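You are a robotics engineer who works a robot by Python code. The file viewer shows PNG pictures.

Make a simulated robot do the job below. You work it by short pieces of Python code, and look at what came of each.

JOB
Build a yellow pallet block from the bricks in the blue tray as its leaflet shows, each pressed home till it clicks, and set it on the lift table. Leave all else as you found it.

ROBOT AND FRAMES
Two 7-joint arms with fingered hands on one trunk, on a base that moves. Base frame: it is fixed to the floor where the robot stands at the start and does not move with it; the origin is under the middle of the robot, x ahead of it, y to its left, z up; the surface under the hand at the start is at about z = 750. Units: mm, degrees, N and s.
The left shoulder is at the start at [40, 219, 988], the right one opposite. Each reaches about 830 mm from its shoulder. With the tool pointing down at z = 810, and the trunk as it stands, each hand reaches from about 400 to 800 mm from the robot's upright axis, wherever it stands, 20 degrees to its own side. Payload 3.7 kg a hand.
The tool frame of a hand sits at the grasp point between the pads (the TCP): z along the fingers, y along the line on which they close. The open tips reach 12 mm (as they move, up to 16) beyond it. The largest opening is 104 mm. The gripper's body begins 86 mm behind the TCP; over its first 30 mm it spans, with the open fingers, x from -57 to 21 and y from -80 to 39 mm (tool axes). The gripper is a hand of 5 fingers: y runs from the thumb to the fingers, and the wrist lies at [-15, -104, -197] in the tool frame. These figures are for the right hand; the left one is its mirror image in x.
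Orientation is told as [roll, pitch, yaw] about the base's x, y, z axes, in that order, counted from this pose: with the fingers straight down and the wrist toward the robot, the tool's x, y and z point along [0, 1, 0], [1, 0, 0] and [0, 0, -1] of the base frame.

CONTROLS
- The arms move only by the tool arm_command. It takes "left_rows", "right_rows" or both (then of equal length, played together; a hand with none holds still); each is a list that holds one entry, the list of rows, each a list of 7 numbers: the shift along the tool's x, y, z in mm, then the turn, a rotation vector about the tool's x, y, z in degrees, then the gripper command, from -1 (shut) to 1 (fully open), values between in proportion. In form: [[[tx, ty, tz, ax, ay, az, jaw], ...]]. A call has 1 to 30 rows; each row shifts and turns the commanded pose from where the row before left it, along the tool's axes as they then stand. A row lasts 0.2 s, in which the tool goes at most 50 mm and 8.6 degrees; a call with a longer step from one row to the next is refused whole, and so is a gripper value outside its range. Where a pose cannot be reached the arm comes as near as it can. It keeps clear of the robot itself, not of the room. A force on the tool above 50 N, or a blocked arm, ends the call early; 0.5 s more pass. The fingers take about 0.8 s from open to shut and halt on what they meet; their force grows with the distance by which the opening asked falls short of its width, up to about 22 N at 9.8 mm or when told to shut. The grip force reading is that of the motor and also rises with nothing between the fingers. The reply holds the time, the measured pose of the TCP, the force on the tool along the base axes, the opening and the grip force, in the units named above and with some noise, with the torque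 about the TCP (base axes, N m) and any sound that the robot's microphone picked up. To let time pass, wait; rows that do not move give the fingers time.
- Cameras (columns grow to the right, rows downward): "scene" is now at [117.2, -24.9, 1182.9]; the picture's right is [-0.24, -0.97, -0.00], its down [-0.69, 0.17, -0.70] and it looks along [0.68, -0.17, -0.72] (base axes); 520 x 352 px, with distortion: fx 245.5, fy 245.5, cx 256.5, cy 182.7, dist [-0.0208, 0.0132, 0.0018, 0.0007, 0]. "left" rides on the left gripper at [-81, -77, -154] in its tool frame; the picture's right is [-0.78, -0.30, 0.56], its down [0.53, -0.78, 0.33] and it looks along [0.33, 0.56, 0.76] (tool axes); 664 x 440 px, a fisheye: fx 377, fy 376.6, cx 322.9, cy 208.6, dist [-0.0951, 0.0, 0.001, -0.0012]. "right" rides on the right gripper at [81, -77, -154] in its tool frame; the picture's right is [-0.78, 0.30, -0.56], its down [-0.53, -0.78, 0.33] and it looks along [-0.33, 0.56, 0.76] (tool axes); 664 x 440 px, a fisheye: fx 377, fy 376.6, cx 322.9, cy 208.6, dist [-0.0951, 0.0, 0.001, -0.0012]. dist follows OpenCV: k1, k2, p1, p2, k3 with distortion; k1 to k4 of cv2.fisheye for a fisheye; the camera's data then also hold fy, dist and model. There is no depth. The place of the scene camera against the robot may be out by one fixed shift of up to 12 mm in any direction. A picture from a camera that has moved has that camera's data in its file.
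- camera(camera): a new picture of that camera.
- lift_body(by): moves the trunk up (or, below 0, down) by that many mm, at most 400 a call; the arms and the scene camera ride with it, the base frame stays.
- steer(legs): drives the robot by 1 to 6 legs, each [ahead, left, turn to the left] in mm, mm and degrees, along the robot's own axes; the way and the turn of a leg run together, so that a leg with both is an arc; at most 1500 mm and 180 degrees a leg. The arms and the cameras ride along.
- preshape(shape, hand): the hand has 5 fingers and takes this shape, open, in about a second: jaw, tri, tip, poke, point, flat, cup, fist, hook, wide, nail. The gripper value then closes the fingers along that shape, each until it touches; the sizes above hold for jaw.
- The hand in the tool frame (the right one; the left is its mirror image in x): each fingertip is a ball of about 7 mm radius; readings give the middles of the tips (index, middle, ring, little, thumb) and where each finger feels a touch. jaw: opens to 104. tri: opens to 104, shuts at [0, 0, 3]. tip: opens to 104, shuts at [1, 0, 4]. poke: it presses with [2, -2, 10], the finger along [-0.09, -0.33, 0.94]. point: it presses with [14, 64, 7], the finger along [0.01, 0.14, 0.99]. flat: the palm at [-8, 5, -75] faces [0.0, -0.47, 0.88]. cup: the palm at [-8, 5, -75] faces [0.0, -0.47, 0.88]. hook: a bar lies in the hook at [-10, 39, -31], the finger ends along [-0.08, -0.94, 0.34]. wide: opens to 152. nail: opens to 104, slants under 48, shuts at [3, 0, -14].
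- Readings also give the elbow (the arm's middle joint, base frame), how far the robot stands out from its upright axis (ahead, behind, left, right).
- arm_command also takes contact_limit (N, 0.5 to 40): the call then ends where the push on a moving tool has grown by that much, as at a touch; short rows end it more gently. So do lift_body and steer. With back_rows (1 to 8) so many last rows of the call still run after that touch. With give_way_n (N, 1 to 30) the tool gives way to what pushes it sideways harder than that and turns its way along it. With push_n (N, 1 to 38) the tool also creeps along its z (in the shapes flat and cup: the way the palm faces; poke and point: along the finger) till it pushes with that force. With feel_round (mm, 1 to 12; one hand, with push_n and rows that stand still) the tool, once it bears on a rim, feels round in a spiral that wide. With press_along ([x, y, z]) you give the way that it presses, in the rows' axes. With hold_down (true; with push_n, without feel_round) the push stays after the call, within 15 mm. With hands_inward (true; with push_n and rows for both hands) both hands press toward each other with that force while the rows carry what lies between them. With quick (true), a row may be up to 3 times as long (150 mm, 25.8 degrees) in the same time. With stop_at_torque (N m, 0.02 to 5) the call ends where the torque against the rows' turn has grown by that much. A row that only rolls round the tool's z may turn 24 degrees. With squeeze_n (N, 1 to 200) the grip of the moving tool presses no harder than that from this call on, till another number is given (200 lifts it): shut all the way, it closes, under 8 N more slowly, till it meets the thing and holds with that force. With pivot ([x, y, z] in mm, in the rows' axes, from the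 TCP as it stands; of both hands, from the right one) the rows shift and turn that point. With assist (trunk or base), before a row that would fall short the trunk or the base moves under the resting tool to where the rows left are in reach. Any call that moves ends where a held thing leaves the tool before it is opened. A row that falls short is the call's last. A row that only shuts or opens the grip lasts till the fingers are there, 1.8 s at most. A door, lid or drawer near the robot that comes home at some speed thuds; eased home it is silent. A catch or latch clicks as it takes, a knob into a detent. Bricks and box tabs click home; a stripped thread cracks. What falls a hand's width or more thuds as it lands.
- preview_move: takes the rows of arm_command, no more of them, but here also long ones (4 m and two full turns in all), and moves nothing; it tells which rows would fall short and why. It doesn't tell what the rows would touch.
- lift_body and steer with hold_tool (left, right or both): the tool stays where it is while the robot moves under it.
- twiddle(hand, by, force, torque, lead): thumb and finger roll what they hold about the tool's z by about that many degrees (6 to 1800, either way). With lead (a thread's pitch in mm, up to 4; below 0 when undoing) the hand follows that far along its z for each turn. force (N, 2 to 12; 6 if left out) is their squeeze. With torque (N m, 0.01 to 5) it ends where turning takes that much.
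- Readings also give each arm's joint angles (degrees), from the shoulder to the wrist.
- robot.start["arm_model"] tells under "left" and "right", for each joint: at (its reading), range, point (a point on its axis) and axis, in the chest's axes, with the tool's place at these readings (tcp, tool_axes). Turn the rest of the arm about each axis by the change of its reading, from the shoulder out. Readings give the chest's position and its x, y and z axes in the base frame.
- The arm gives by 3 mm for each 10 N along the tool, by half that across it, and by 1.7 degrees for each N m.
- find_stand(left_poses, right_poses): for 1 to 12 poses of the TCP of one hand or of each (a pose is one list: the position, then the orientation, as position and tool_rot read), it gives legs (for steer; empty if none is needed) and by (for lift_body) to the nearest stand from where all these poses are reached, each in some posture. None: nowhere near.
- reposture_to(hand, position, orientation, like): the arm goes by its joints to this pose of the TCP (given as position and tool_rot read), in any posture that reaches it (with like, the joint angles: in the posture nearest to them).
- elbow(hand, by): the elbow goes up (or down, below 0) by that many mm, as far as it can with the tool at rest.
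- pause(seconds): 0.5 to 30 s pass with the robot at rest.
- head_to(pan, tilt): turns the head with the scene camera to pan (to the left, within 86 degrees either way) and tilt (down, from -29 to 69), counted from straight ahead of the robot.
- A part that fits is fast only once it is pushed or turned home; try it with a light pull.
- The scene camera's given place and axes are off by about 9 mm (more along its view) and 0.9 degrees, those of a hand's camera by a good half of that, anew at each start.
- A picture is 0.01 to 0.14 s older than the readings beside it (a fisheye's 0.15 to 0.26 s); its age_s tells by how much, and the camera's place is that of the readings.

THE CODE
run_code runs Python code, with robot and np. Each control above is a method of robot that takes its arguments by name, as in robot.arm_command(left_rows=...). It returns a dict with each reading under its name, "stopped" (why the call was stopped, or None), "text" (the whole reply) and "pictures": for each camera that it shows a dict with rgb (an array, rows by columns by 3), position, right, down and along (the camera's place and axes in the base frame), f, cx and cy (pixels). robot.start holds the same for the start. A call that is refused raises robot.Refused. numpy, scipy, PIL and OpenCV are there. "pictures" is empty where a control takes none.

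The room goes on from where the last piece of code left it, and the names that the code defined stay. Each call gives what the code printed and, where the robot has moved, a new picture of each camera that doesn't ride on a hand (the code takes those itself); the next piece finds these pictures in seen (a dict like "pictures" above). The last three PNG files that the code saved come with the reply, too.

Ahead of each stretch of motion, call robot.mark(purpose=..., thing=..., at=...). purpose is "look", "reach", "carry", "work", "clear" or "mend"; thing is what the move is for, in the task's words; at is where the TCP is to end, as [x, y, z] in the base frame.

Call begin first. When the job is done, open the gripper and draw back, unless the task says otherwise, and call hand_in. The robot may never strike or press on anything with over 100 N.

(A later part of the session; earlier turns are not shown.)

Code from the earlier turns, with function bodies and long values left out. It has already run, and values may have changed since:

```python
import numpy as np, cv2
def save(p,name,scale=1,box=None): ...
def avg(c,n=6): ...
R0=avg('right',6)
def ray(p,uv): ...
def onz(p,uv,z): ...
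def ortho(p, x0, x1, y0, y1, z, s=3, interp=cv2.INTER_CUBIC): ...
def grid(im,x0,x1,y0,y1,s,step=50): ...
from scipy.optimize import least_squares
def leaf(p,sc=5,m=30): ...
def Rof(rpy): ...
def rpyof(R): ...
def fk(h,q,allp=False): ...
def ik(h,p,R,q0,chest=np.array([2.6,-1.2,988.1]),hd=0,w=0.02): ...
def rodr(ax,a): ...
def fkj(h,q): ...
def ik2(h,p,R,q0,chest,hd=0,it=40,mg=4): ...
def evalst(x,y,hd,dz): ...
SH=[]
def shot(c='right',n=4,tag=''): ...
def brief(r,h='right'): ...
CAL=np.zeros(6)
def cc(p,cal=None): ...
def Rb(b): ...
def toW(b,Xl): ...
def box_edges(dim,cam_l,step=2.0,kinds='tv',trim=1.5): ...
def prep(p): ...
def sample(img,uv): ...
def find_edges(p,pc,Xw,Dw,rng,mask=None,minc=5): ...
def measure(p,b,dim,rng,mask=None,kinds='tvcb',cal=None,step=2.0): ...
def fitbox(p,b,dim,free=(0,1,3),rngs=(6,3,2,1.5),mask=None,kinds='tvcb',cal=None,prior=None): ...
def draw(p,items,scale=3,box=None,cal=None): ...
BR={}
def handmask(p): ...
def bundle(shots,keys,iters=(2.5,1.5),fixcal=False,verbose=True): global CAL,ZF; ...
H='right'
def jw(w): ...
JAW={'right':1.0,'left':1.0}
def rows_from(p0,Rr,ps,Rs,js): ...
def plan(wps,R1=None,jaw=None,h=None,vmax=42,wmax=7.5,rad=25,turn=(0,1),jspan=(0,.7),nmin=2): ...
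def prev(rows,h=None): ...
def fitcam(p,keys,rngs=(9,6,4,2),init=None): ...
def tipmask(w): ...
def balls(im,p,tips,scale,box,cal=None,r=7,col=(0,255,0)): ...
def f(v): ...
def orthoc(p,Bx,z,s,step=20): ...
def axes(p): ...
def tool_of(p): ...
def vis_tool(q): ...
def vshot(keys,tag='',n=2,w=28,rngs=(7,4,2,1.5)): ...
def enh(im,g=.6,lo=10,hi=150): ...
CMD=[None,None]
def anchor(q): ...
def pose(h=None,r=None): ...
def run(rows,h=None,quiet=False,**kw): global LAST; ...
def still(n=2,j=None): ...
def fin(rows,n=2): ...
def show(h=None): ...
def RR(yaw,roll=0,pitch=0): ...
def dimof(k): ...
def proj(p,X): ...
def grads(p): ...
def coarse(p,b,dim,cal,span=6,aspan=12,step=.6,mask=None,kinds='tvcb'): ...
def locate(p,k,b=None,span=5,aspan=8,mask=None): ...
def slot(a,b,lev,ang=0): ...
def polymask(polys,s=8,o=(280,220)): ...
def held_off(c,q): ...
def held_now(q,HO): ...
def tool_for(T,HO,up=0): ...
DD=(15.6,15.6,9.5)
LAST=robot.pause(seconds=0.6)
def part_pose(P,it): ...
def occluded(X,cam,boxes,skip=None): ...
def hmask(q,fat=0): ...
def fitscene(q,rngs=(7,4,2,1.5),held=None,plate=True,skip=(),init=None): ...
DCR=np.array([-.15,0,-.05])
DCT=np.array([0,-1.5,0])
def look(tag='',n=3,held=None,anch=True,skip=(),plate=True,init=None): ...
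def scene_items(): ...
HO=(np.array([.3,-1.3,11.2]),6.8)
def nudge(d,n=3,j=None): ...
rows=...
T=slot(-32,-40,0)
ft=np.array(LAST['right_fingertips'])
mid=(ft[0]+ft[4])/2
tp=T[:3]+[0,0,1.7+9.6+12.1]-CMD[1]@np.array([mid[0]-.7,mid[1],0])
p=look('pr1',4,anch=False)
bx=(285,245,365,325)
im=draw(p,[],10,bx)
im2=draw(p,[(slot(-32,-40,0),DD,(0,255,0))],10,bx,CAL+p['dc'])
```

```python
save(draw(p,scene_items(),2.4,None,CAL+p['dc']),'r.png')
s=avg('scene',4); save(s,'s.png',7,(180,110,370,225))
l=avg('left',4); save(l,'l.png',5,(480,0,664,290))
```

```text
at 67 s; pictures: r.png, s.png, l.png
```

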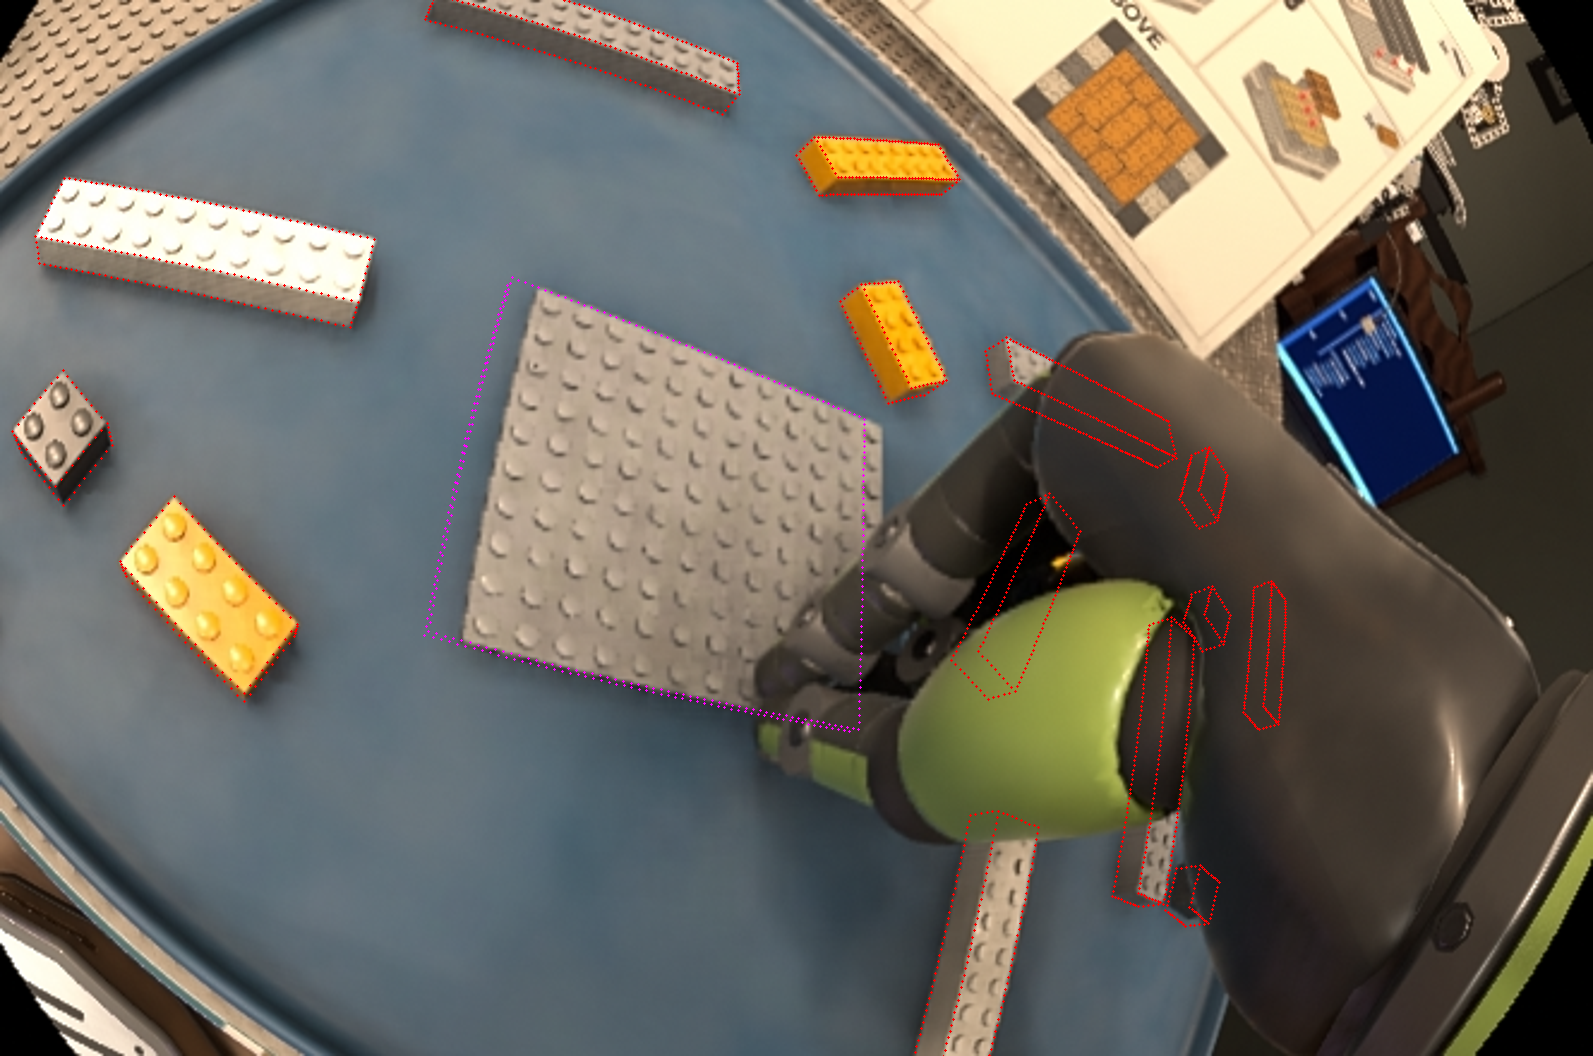

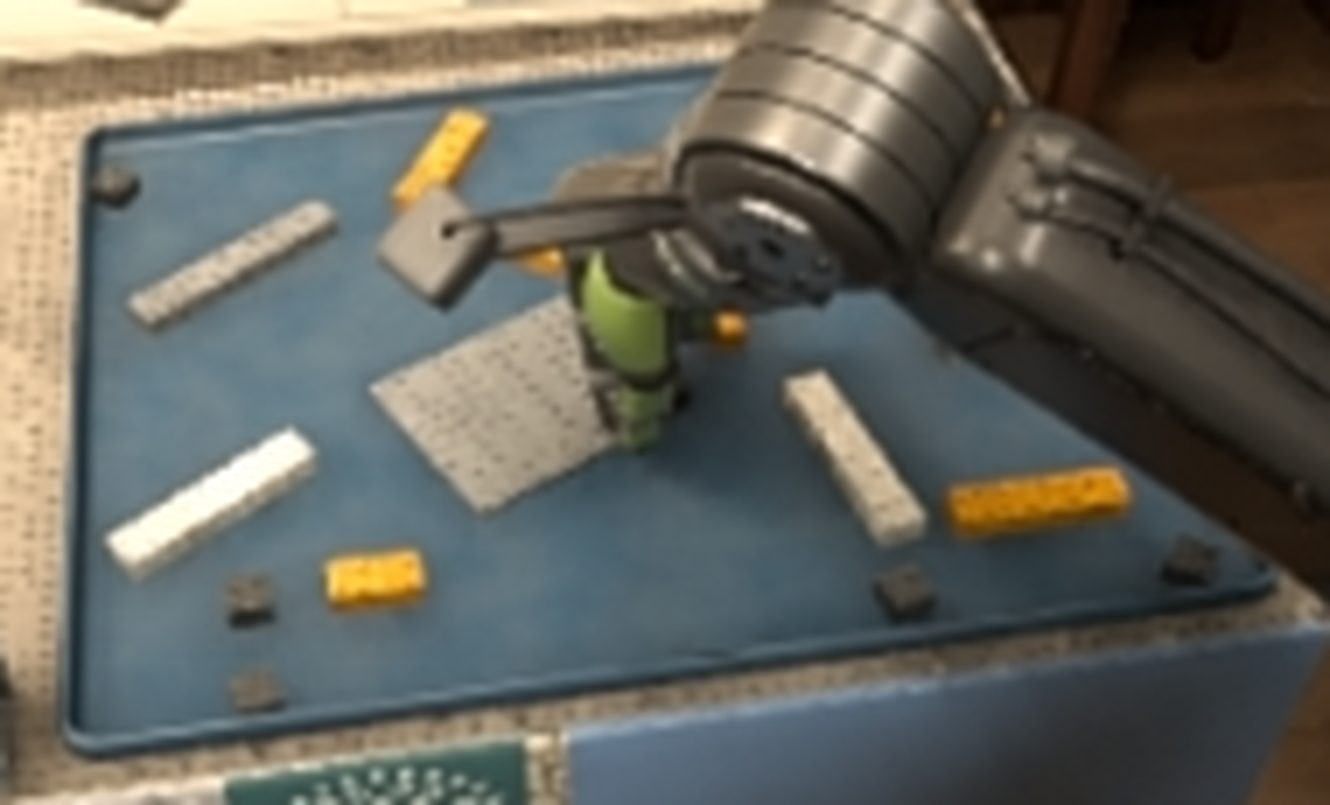

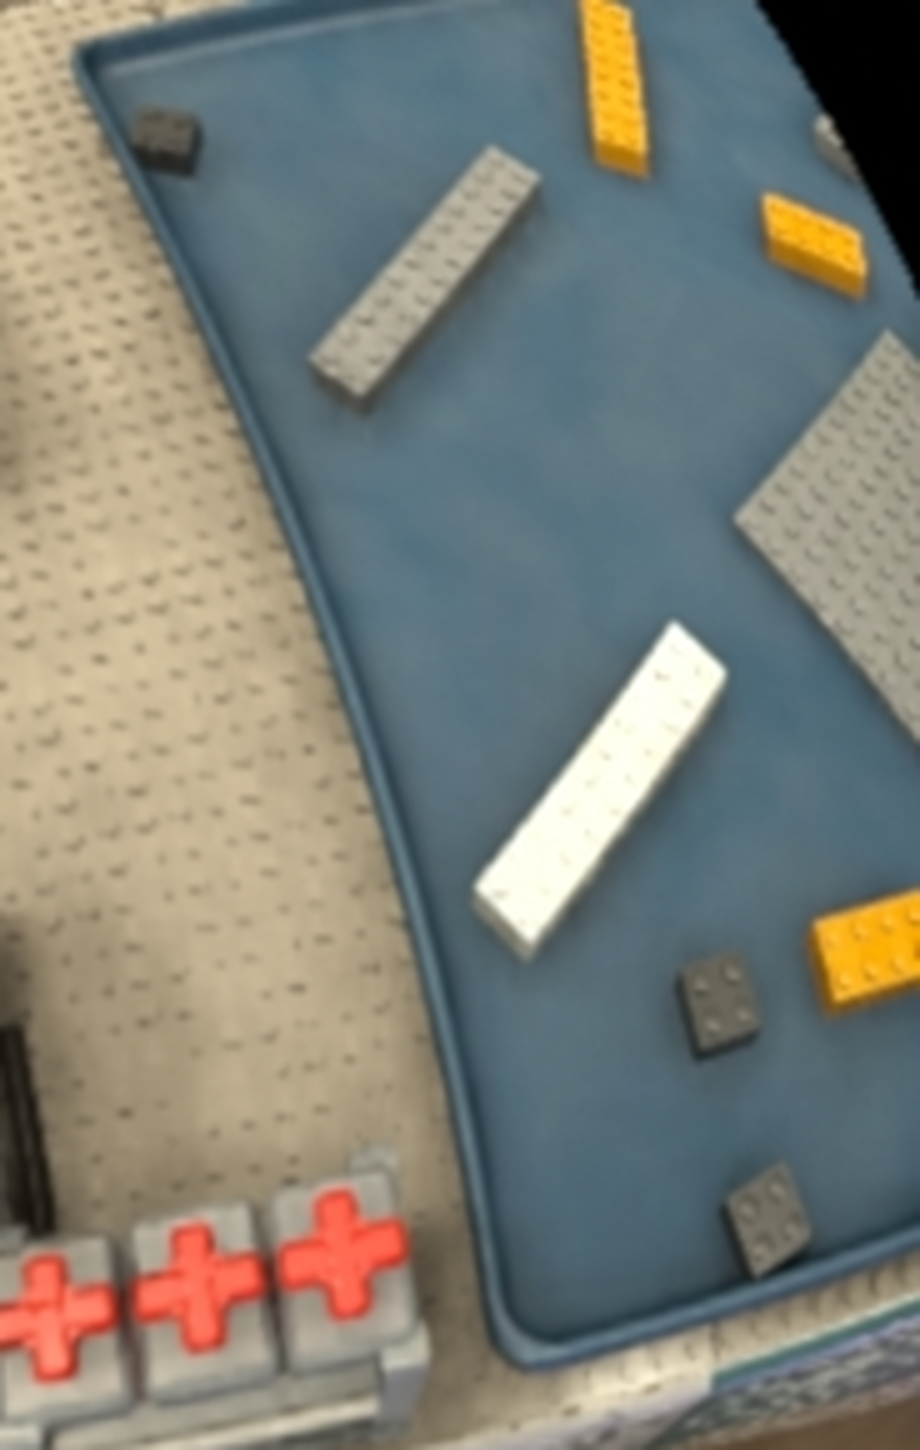

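```python
print({k:v for k,v in LAST.items() if k not in ('text','pictures') and not k.startswith('left')})
CMD[0]=p['vt']-[0,0,1.5]; CMD[1]=p['vR']
robot.mark(purpose='mend',thing='dark grey 2x2 brick',at=[490,-188,800])
c0=CMD[0].copy()
run(fin(plan([c0+[0,0,22],c0+[4,-18,32]],jaw=jw(40),jspan=(.55,1),vmax=12,rad=6),3))
q=shot(n=6); SH.pop(); q['ft']=np.array(LAST['right_fingertips']); fitscene(q,plate=False,init=np.r_[DCR,DCT],rngs=(7,4,2))
c,s=coarse(q,BR['P']+[0,-8,0,0],dimof('P'),CAL+q['dc'],6,2,.8,hmask(q,3),'tc'); print(c,s); BR['P']=c
p=look('m1',8); T=slot(-32,-40,0)
for dz in (0,.9,1.7):
    c0_,s=coarse(p,T+[0,0,dz,0],DD,CAL+p['dc'],3,12,.4,hmask(p,-2))
    c,e,n=fitbox(p,c0_,DD,cal=CAL+p['dc'],rngs=(1.5,1.2),mask=hmask(p,-2)); print(dz,(c-T).round(2),round(e,2),n)
save(draw(p,scene_items(),2,None,CAL+p['dc']),'r.png')
def zoomon(p,X,items,half=40,s=10,name='l.png',lo=20,hi=170):
    u=proj(cc(p,CAL+p['dc']),np.array(X[:3])+[0,0,5]).round().astype(int); bx=(u[0]-half,u[1]-half,u[0]+half,u[1]+half)
    save(np.concatenate([enh(draw(p,[],s,bx),.7,lo,hi),enh(draw(p,items,s,bx,CAL+p['dc']),.7,lo,hi)],1),name)
zoomon(p,T,[(T,DD,(0,255,0))])
```

```text
{'stopped': None, 'time_s': 67.0, 'right_position': [489.5, -166.2, 767.5], 'right_tool_rot': [0.2, -0.6, -13.2], 'right_contact_force': [-3.5, 0.1, 5.5], 'right_mean force': [-1.42, 0.39, 3.51], 'right_ft_torque': [-0.04, -0.01, 0.02], 'right_gripper_width': 0.0, 'right_gripper_force': 6.7, 'right_shape': 'tip', 'right_fingertips': [[1.7, 2.2, 3.0], [-8.7, -4.3, -48.9], [-25.2, -7.1, -56.7], [-36.8, -8.3, -62.4], [-2.3, -7.8, 3.8]], 'right_joint angles': [23.9, 46.8, -20.2, 120.7, 29.8, -91.4, 45.7], 'right_elbow': [163.1, -312.7, 841.0], "right joints allow a turn about the tool's z of": [110.0, -220.0], 'trunk travel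 left (down, up)': [-275.0, 196.0], 'robot x, y, heading': [19.5, 133.8, -0.1], 'stands out': [570.0, 410.0, 386.0, 525.0], 'chest position': [20.5, 131.6, 1037.5], 'chest axes': [[1.0, -0.002, -0.0002], [0.002, 1.0, 0.0005], [0.0002, -0.0005, 1.0]], 'head pan, tilt': [-30.0, 48.1]}
t 68.8 p [495.0, -183.8, 795.1] [0.1, -0.3, -13.2] F [-0.3, -0.3, 0.2] T [0.01, 0.01, 0.01] w 39.0 g 0.1 idx [0.1, 27.1, 3.9] th [0.3, -28.7, 3.1]   {'mean force': [0.12, -0.28, -0.32]}
[ 522.73529202 -148.69031059  755.6           4.29547288] 13.08763514482548
m1 vis [ 493.49 -188.32  797.54] [  0.01  -0.28 -13.16] plate d [ 0.08  0.31 -0.49] n (492, 168) med 0.14   vis-cmd [ 1.7  -0.34 -2.17] [-0.06  0.24 -0.05]
0 [ 0.29 -0.69  0.    0.48] 0.21 47
0.9 [ 0.02 -0.2   0.9   0.76] 0.23 47
1.7 [-0.25  0.22  1.7   0.64] 0.23 46
at 69 s; pictures: scene, r.png, l.png
```

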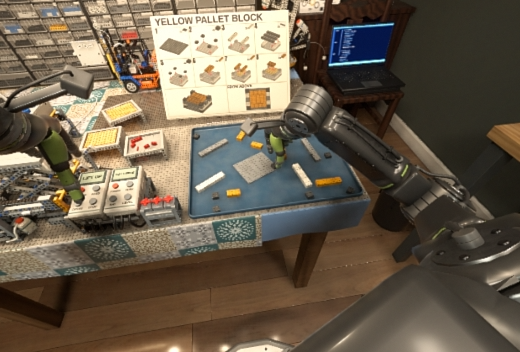

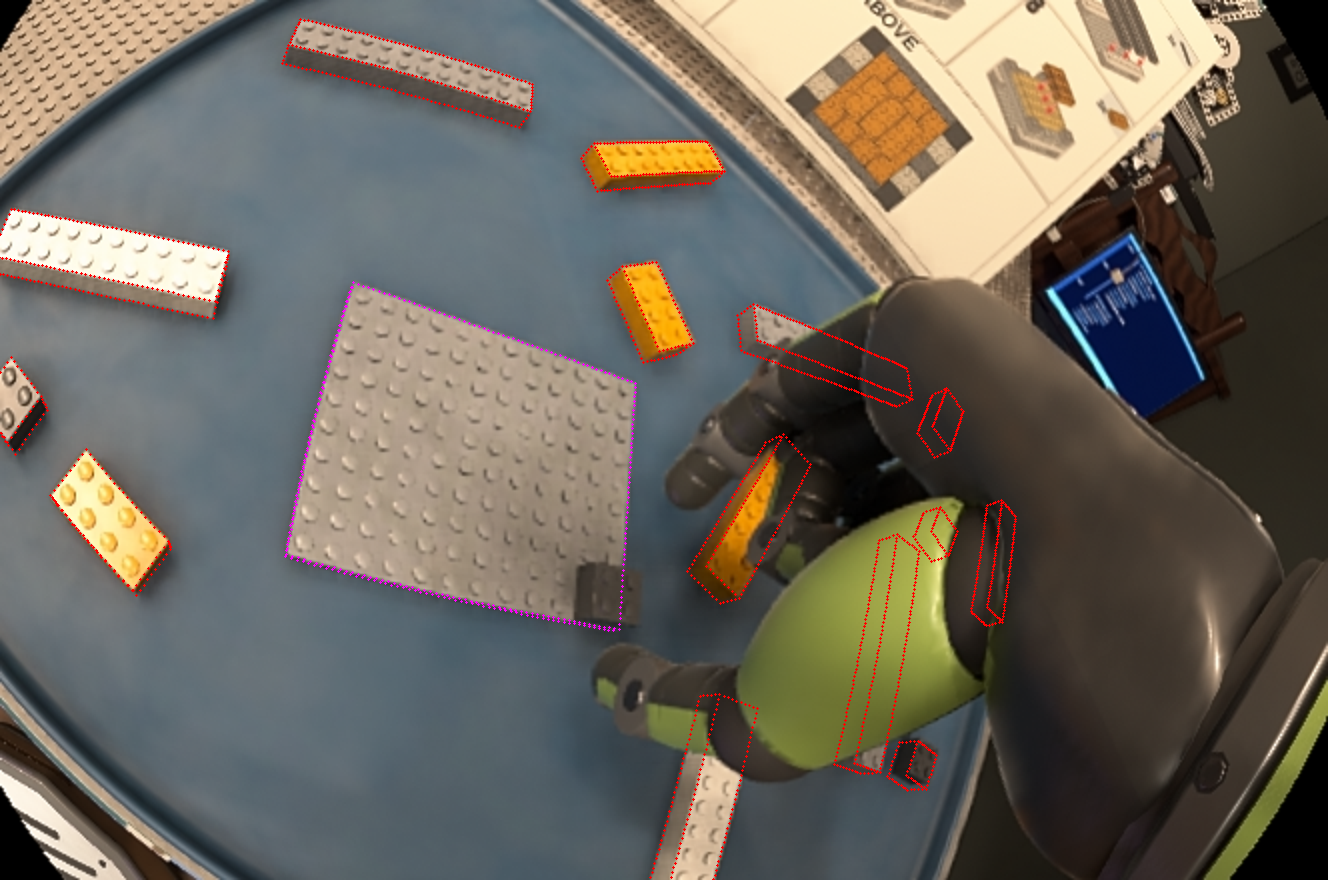

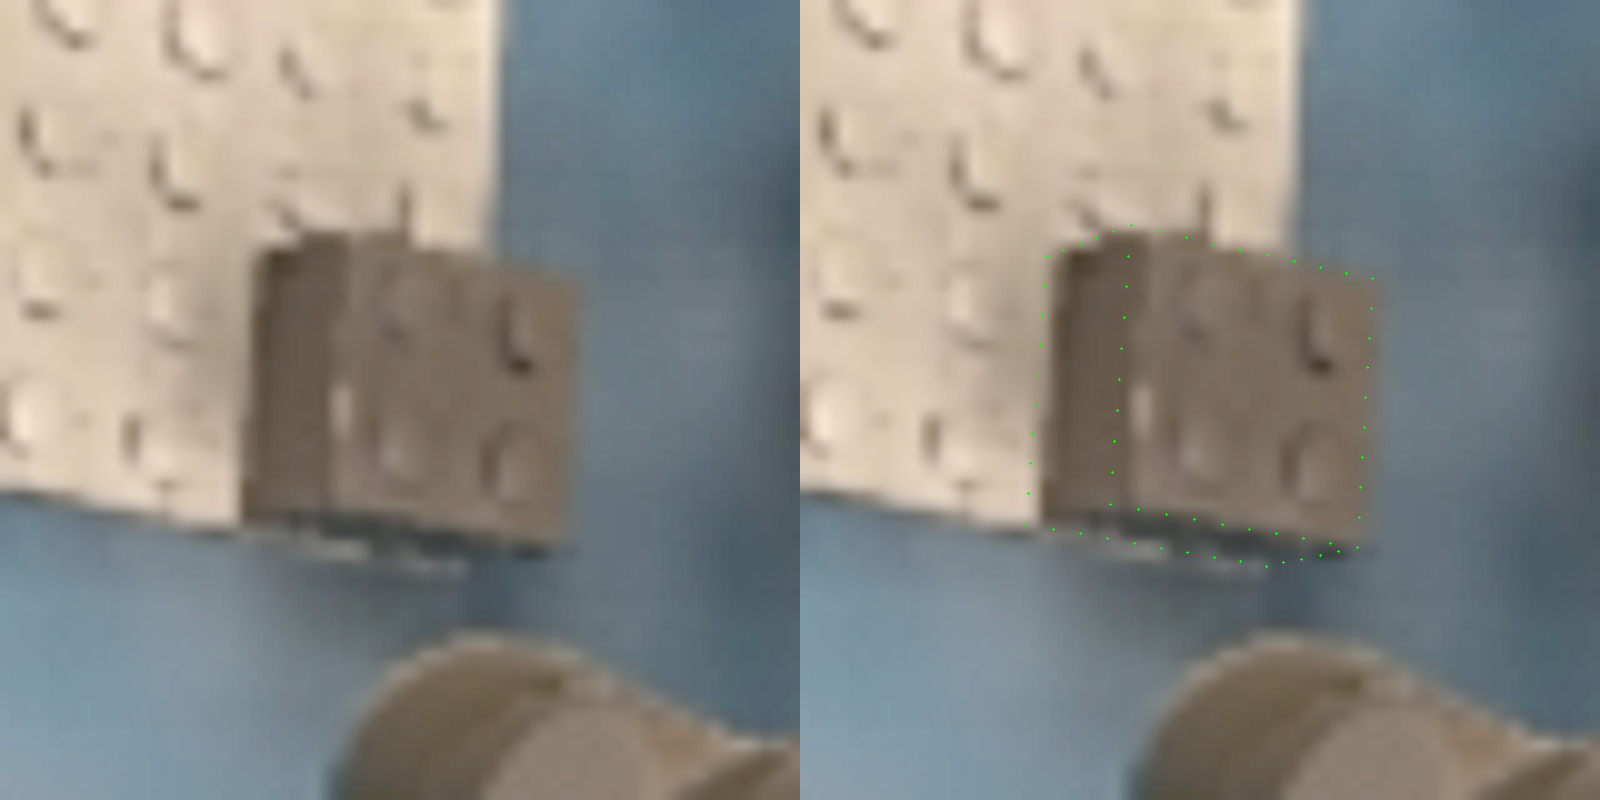

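```python
T=slot(-32,-40,0)
IDX=np.array([-.5,17.6,12.1])
tp=T[:3]+[0,0,9.6+1.7+3]-CMD[1]@IDX
robot.mark(purpose='work',thing='dark grey 2x2 brick',at=[round(x) for x in tp-[0,0,8]])
run(fin(plan([tp+[0,0,5],tp],jaw=jw(21),vmax=12,rad=3),3))
p=look('pp',4); T=slot(-32,-40,0)
print('index over brick',(CMD[0]+CMD[1]@IDX-T[:3]).round(2))
zoomon(p,T,[(T+[0,0,1.2,0],DD,(0,255,0))])
```

```text
t 70.3 p [478.2, -182.3, 783.5] [0.1, -0.3, -13.2] F [-0.1, 0.6, -0.5] T [0.02, 0.01, 0.01] w 17.9 g 0.2 idx [-0.2, 18.0, 4.0] th [-0.8, -16.6, 3.3]   {'mean force': [0.04, -0.02, -0.03]}
pp vis [ 475.87 -186.17  785.06] [  0.03  -0.27 -13.17] plate d [-0.05 -0.   -0.07] n (446, 160) med 0.13   vis-cmd [-0.59 -0.25 -0.06] [ 0.02  0.   -0.01]
index over brick [-0.5  -0.28 14.24]
at 70 s; pictures: scene, l.png
```

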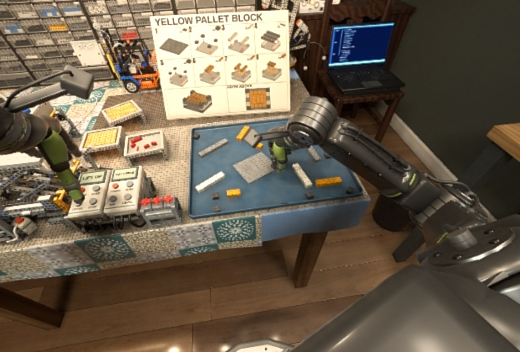

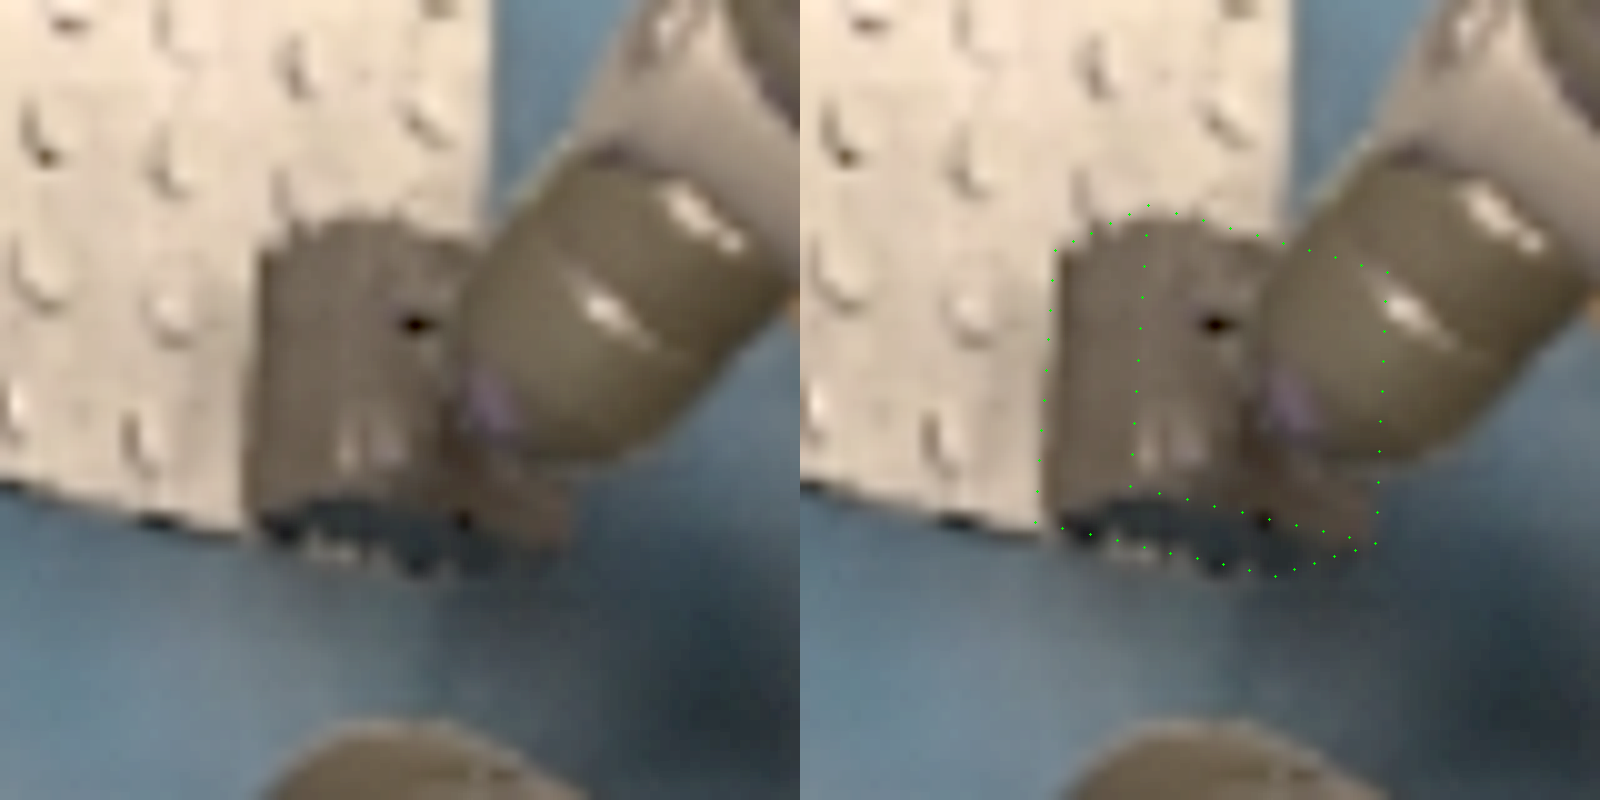

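```python
j=JAW['right']
run([[0,0,2,0,0,0,j]]*4+[[0,0,1,0,0,0,j]]+still(3))
p=look('pr2',4,anch=False); T=slot(-32,-40,0); print(CMD[0])
zoomon(p,T,[(T,DD,(0,255,0))])
```

```text
t 72.0 p [478.0, -184.7, 776.8] [-0.3, -0.4, -13.5] F [-0.5, -2.4, 4.4] T [0.05, 0.0, -0.03] w 19.8 g 0.0 idx [1.0, 17.1, 3.2] th [0.0, -18.4, 3.0]   {'mean force': [-1.01, -3.24, 5.67], 'touch': [[0.1, 19.1, 8.1], None, None, None, None]}
pr2 vis [ 476.93 -187.36  777.93] [ -0.37  -0.23 -13.52] plate d [-0.14  1.36  0.07] n (415, 157) med 0.17 
[ 475.91138671 -186.17004169  776.05734844]
at 72 s; pictures: scene, l.png
```

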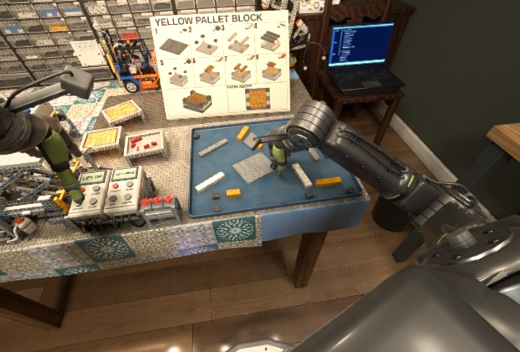

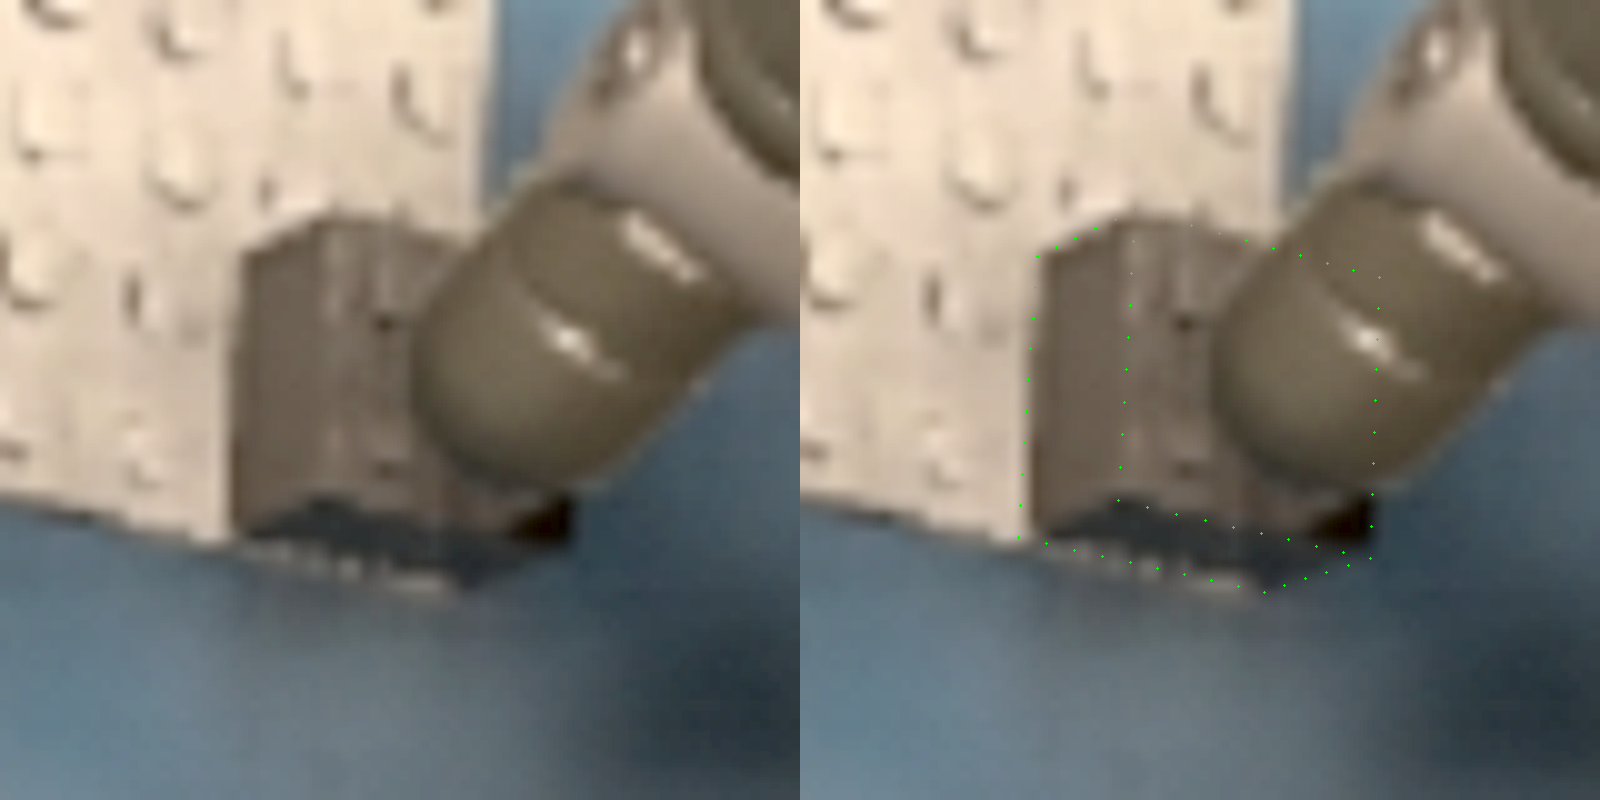

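```python
a=SH[-2]; bx=(290,200,420,320)
q=shot(n=6); SH.pop()
ims=[enh(draw(x,[],6,bx),.7,15,170) for x in (a,q)]
for im in ims:
    for g in range(0,780,60): im[:,g]=im[:,g]*.7+[70,0,0]
    for g in range(0,720,60): im[g]=im[g]*.7+[70,0,0]
save(np.concatenate(ims,1),'l.png')
```

```text
at 72 s; pictures: l.png
```

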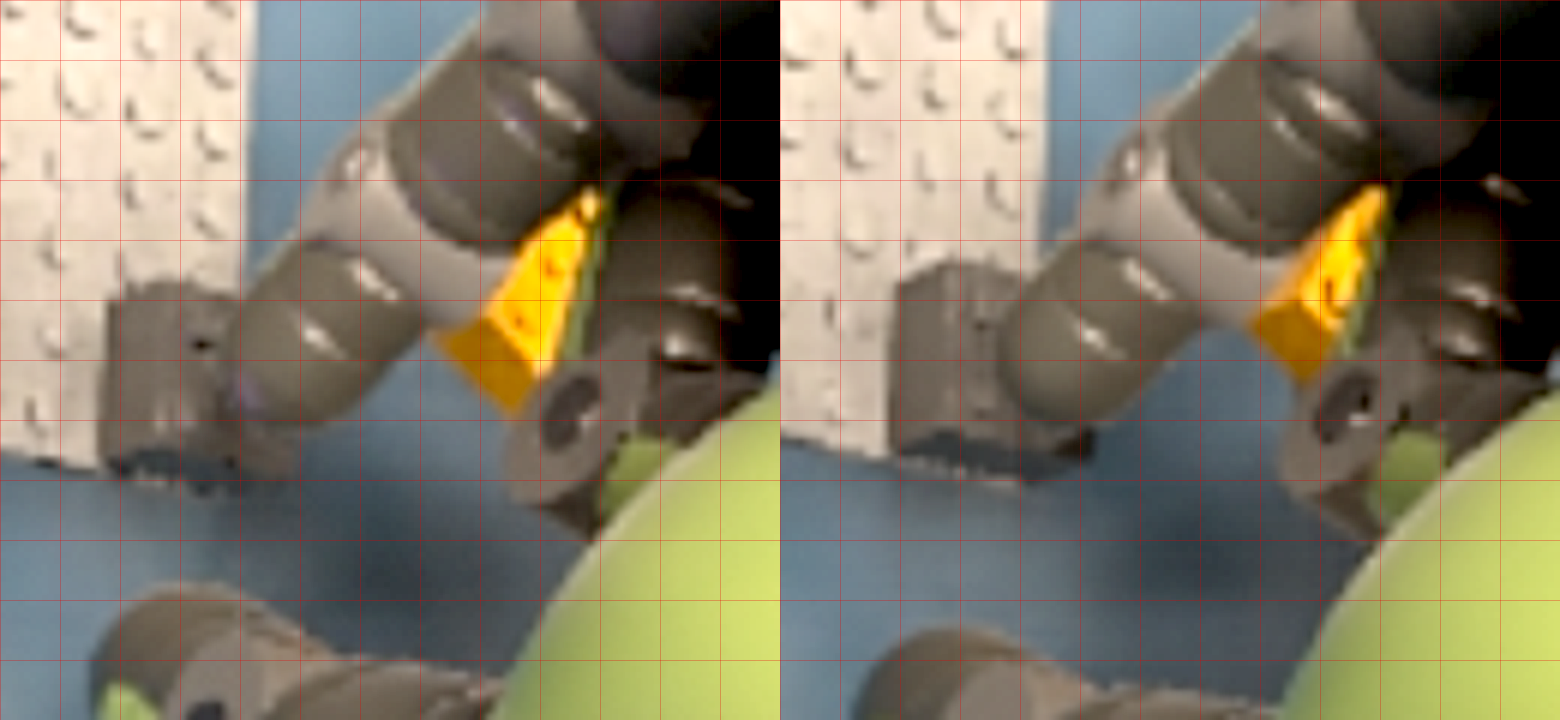

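```python
run([[0,0,-6,0,0,0,j],[1.8,0,-.5,0,0,0,j],[0,0,0,0,0,0,j],[0,0,2.5,0,0,0,j],[0,0,2,0,0,0,j],[0,0,2,0,0,0,j]]+still(3))
p=look('pr3',4,anch=False); T=slot(-32,-40,0); print(CMD[0],T)
zoomon(p,T,[(T,DD,(0,255,0))])
```

```text
t 73.9 p [476.9, -181.8, 776.3] [-0.3, -0.2, -13.5] F [-0.3, -1.2, 3.7] T [0.07, -0.02, -0.01] w 20.2 g 0.0 idx [1.0, 17.1, 3.2] th [0.0, -18.4, 3.0]   {'mean force': [-0.51, -2.35, 5.0], 'touch': [[-0.3, 19.7, 9.2], None, None, None, None]}
pr3 vis [ 476.74 -185.64  778.2 ] [ -0.39  -0.13 -13.48] plate d [ 0.67  2.13 -0.3 ] n (422, 157) med 0.14 
[ 476.32147306 -184.41737848  776.05828974] [ 493.80338068 -186.78880044  758.8           3.51180787]
at 74 s; pictures: scene, l.png
```

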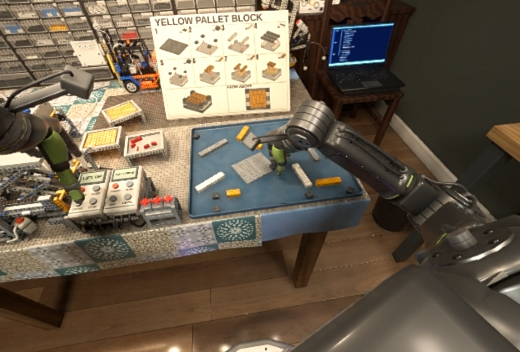

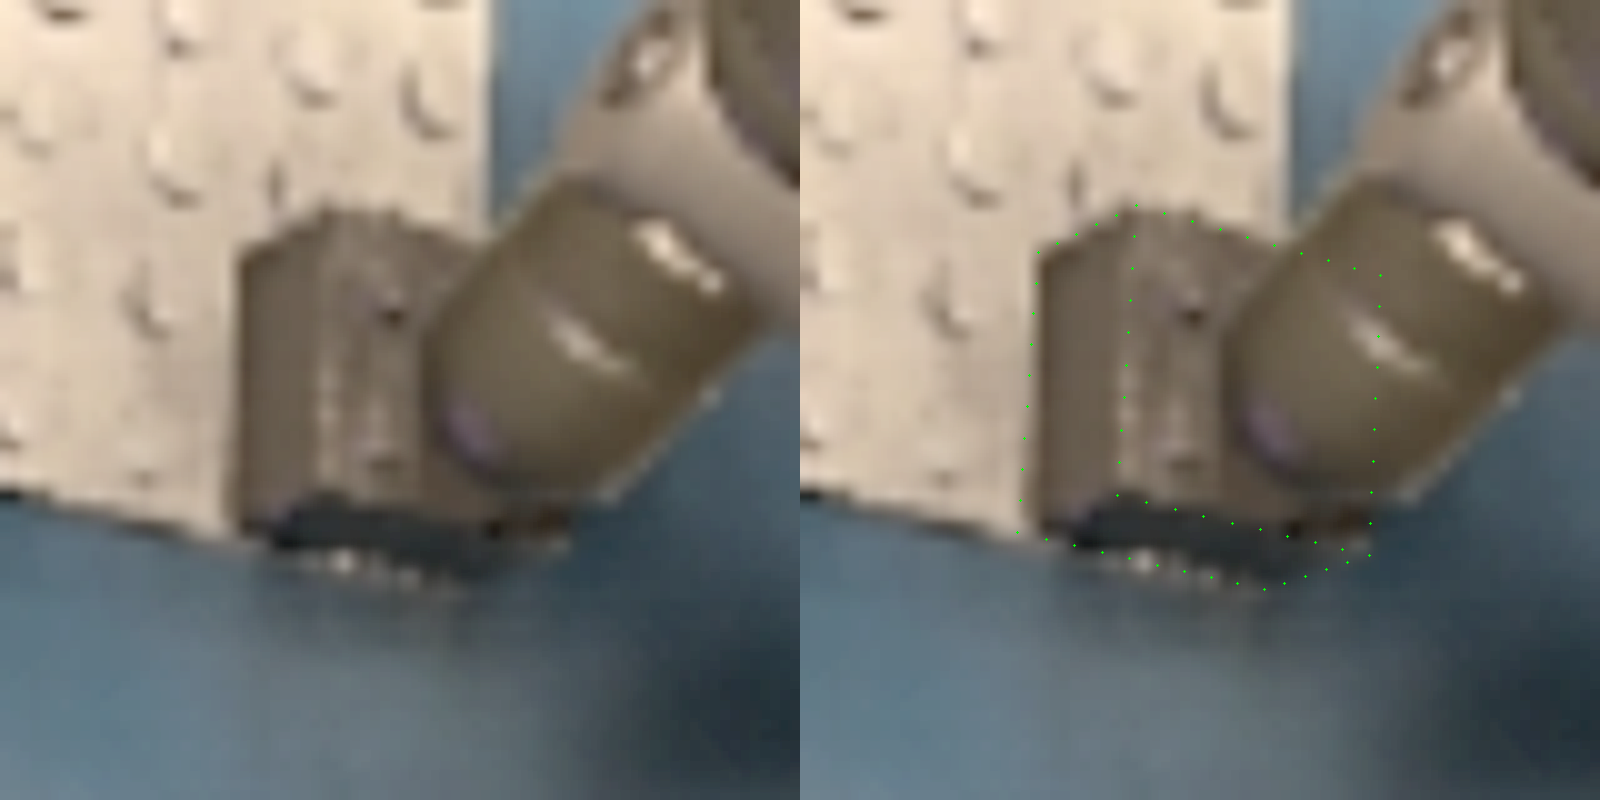

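```python
def gridim(q,bx,s,lo=5,hi=200,g=.6):
    im=enh(draw(q,[],s,bx),g,lo,hi)
    for x in range(bx[0],bx[2],10):
        c=int((x+.5-bx[0])*s); im[:,c]=im[:,c]*.75+[60,0,0]; cv2.putText(im,str(x),(c+2,12),0,.4,(255,0,0),1)
    for y in range(bx[1],bx[3],10):
        c=int((y+.5-bx[1])*s); im[c]=im[c]*.75+[60,0,0]; cv2.putText(im,str(y),(2,c+12),0,.4,(255,0,0),1)
    return im
save(np.concatenate([gridim(R0,(330,160,420,240),10),gridim(R0,(260,360,330,440),10)],1),'l.png')
```

```text
at 74 s; pictures: l.png
```

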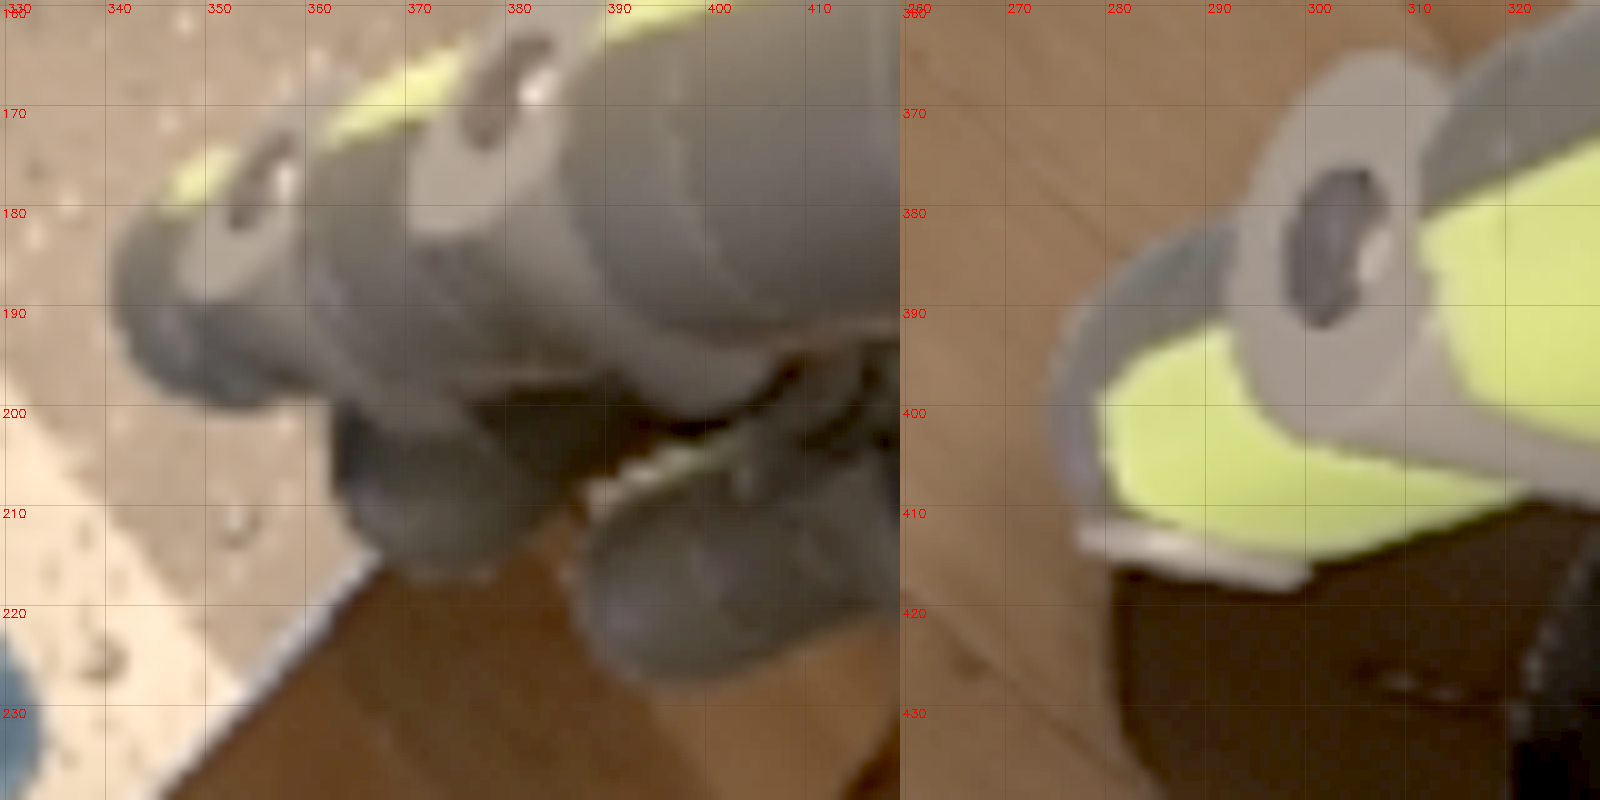

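```python
tips=np.array([[6.3,58.3,3],[-10.8,58.6,3.7],[-28,59.5,0.1],[0.2,-59.6,2.1]])
ob=np.array([[352.7,188.5],[374.5,205.5],[398,216.7],[291.3,398.5]])
t0,Rt0=tool_of(R0); pc0=cc(R0,CAL+np.r_[DCR*0,0,0,0])
def f(v): return (proj(pc0,t0+(tips+v)@Rt0.T)-ob).ravel()
s=least_squares(f,np.zeros(3)); print('true tool origin in my frame',s.x.round(2),s.fun.round(1))
d=np.linalg.norm(t0+(tips+s.x)@Rt0.T-pc0['position'],axis=1); print(d,'radii',np.array([12.2,11.8,11.3,17])/377*d)
```

```text
true tool origin in my frame [0.56 0.79 0.23] [-0.8 -0.1 -1.  -0.7  0.6  0.5  1.   0.3]
[210.61574474 218.02804652 224.10211664 168.0113561 ] radii [6.81568193 6.82422002 6.71711915 7.5761089 ]
at 74 s; pictures: none, as the robot has not moved
```

```python
run([[0,0,1.5,0,0,0,j],[0,0,1.3,0,0,0,j]]+still(3))
p=look('pr4',4,anch=False); T=slot(-32,-40,0); print(CMD[0],T)
zoomon(p,T,[(T,DD,(0,255,0))])
```

```text
t 75.0 p [478.6, -182.2, 775.3] [-0.3, -0.5, -13.6] F [-1.0, -3.0, 5.9] T [0.06, -0.04, -0.02] w 19.8 g 0.0 idx [1.0, 17.1, 3.2] th [0.0, -18.4, 3.0]   {'mean force': [-0.9, -3.65, 7.41], 'touch': [[1.4, 19.8, 8.0], None, None, None, None]}
pr4 vis [ 476.51 -186.23  777.07] [ -0.4   -0.31 -13.55] plate d [0.05 0.07 0.  ] n (415, 158) med 0.15 
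[ 476.33451784 -184.41892691  773.25832056] [ 493.8559555  -186.7203326   758.8           3.51375034]
at 75 s; pictures: scene, l.png
```

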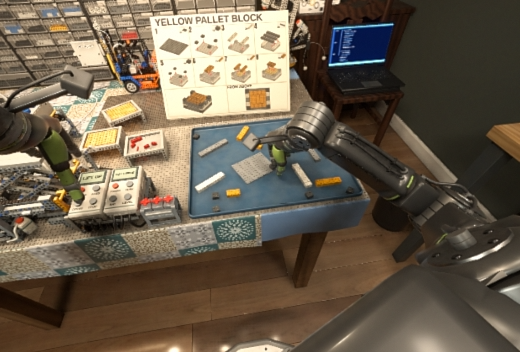

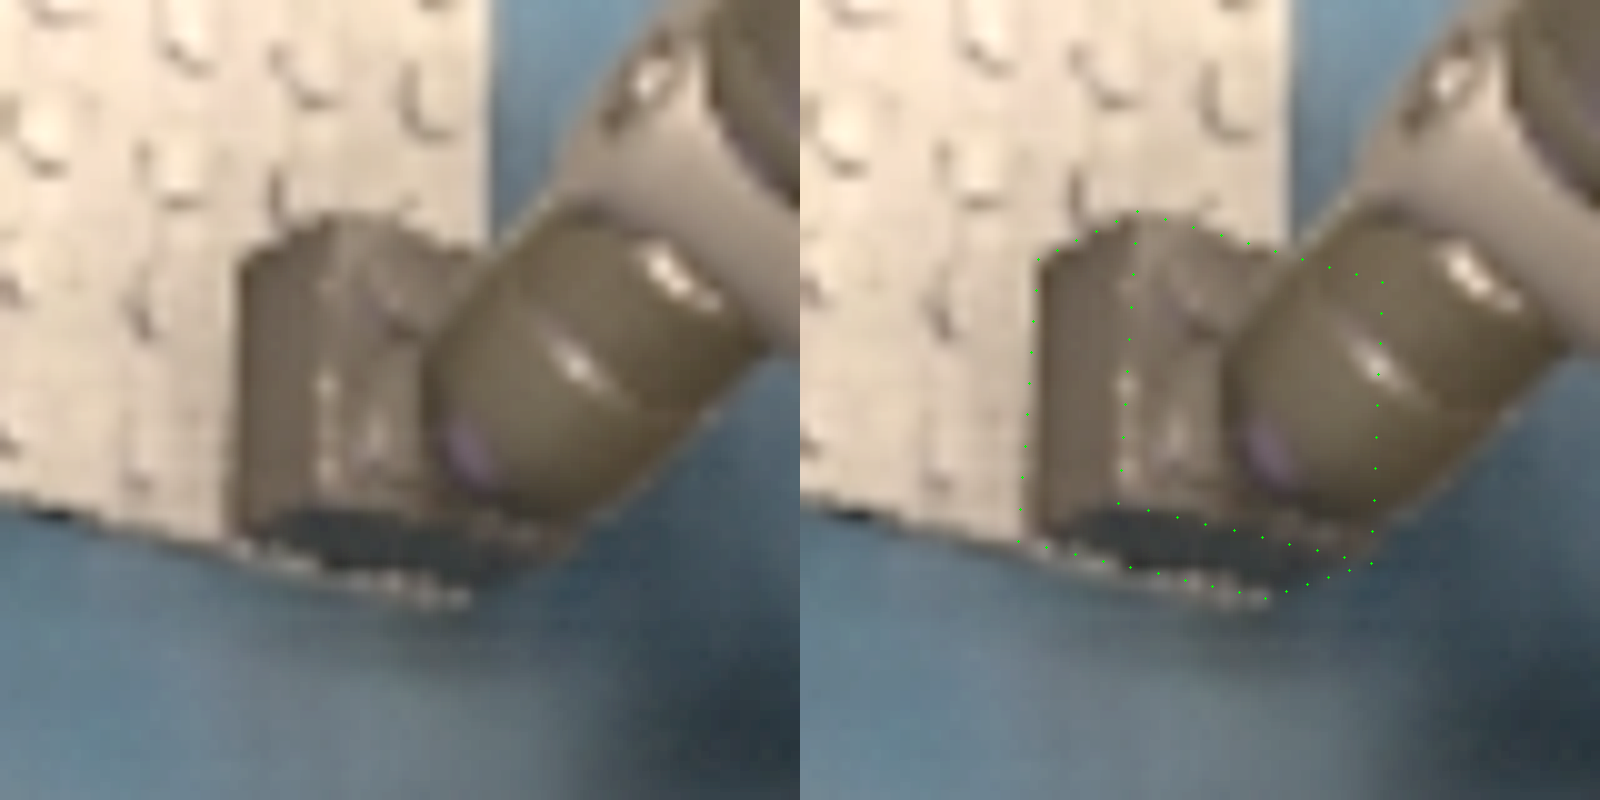

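```python
run([[0,0,2,0,0,0,j],[0,0,2,0,0,0,j]]+still(3))
p=look('pr5',4,anch=False); T=slot(-32,-40,0); print(CMD[0],T)
zoomon(p,T,[(T,DD,(0,255,0))])
```

```text
t 76.5 p [478.4, -180.6, 775.1] [0.0, -0.9, -13.4] F [-2.5, -0.6, 13.1] T [-0.01, -0.21, -0.05] w 18.8 g 0.1 idx [-0.3, 14.8, 3.9] th [0.0, -18.4, 3.0]  ['heard: click'] {'mean force': [-1.01, -1.43, 13.02], 'touch': [[3.0, 16.6, 8.9], None, None, None, None]}
pr5 vis [ 477.44 -183.93  775.82] [ -0.13  -0.71 -13.35] plate d [ 0.05  0.08 -0.03] n (418, 157) med 0.14 
[ 476.35315323 -184.42113894  769.25836458] [ 493.88460051 -186.62721376  758.8           3.48583853]
at 76 s; pictures: scene, l.png
```

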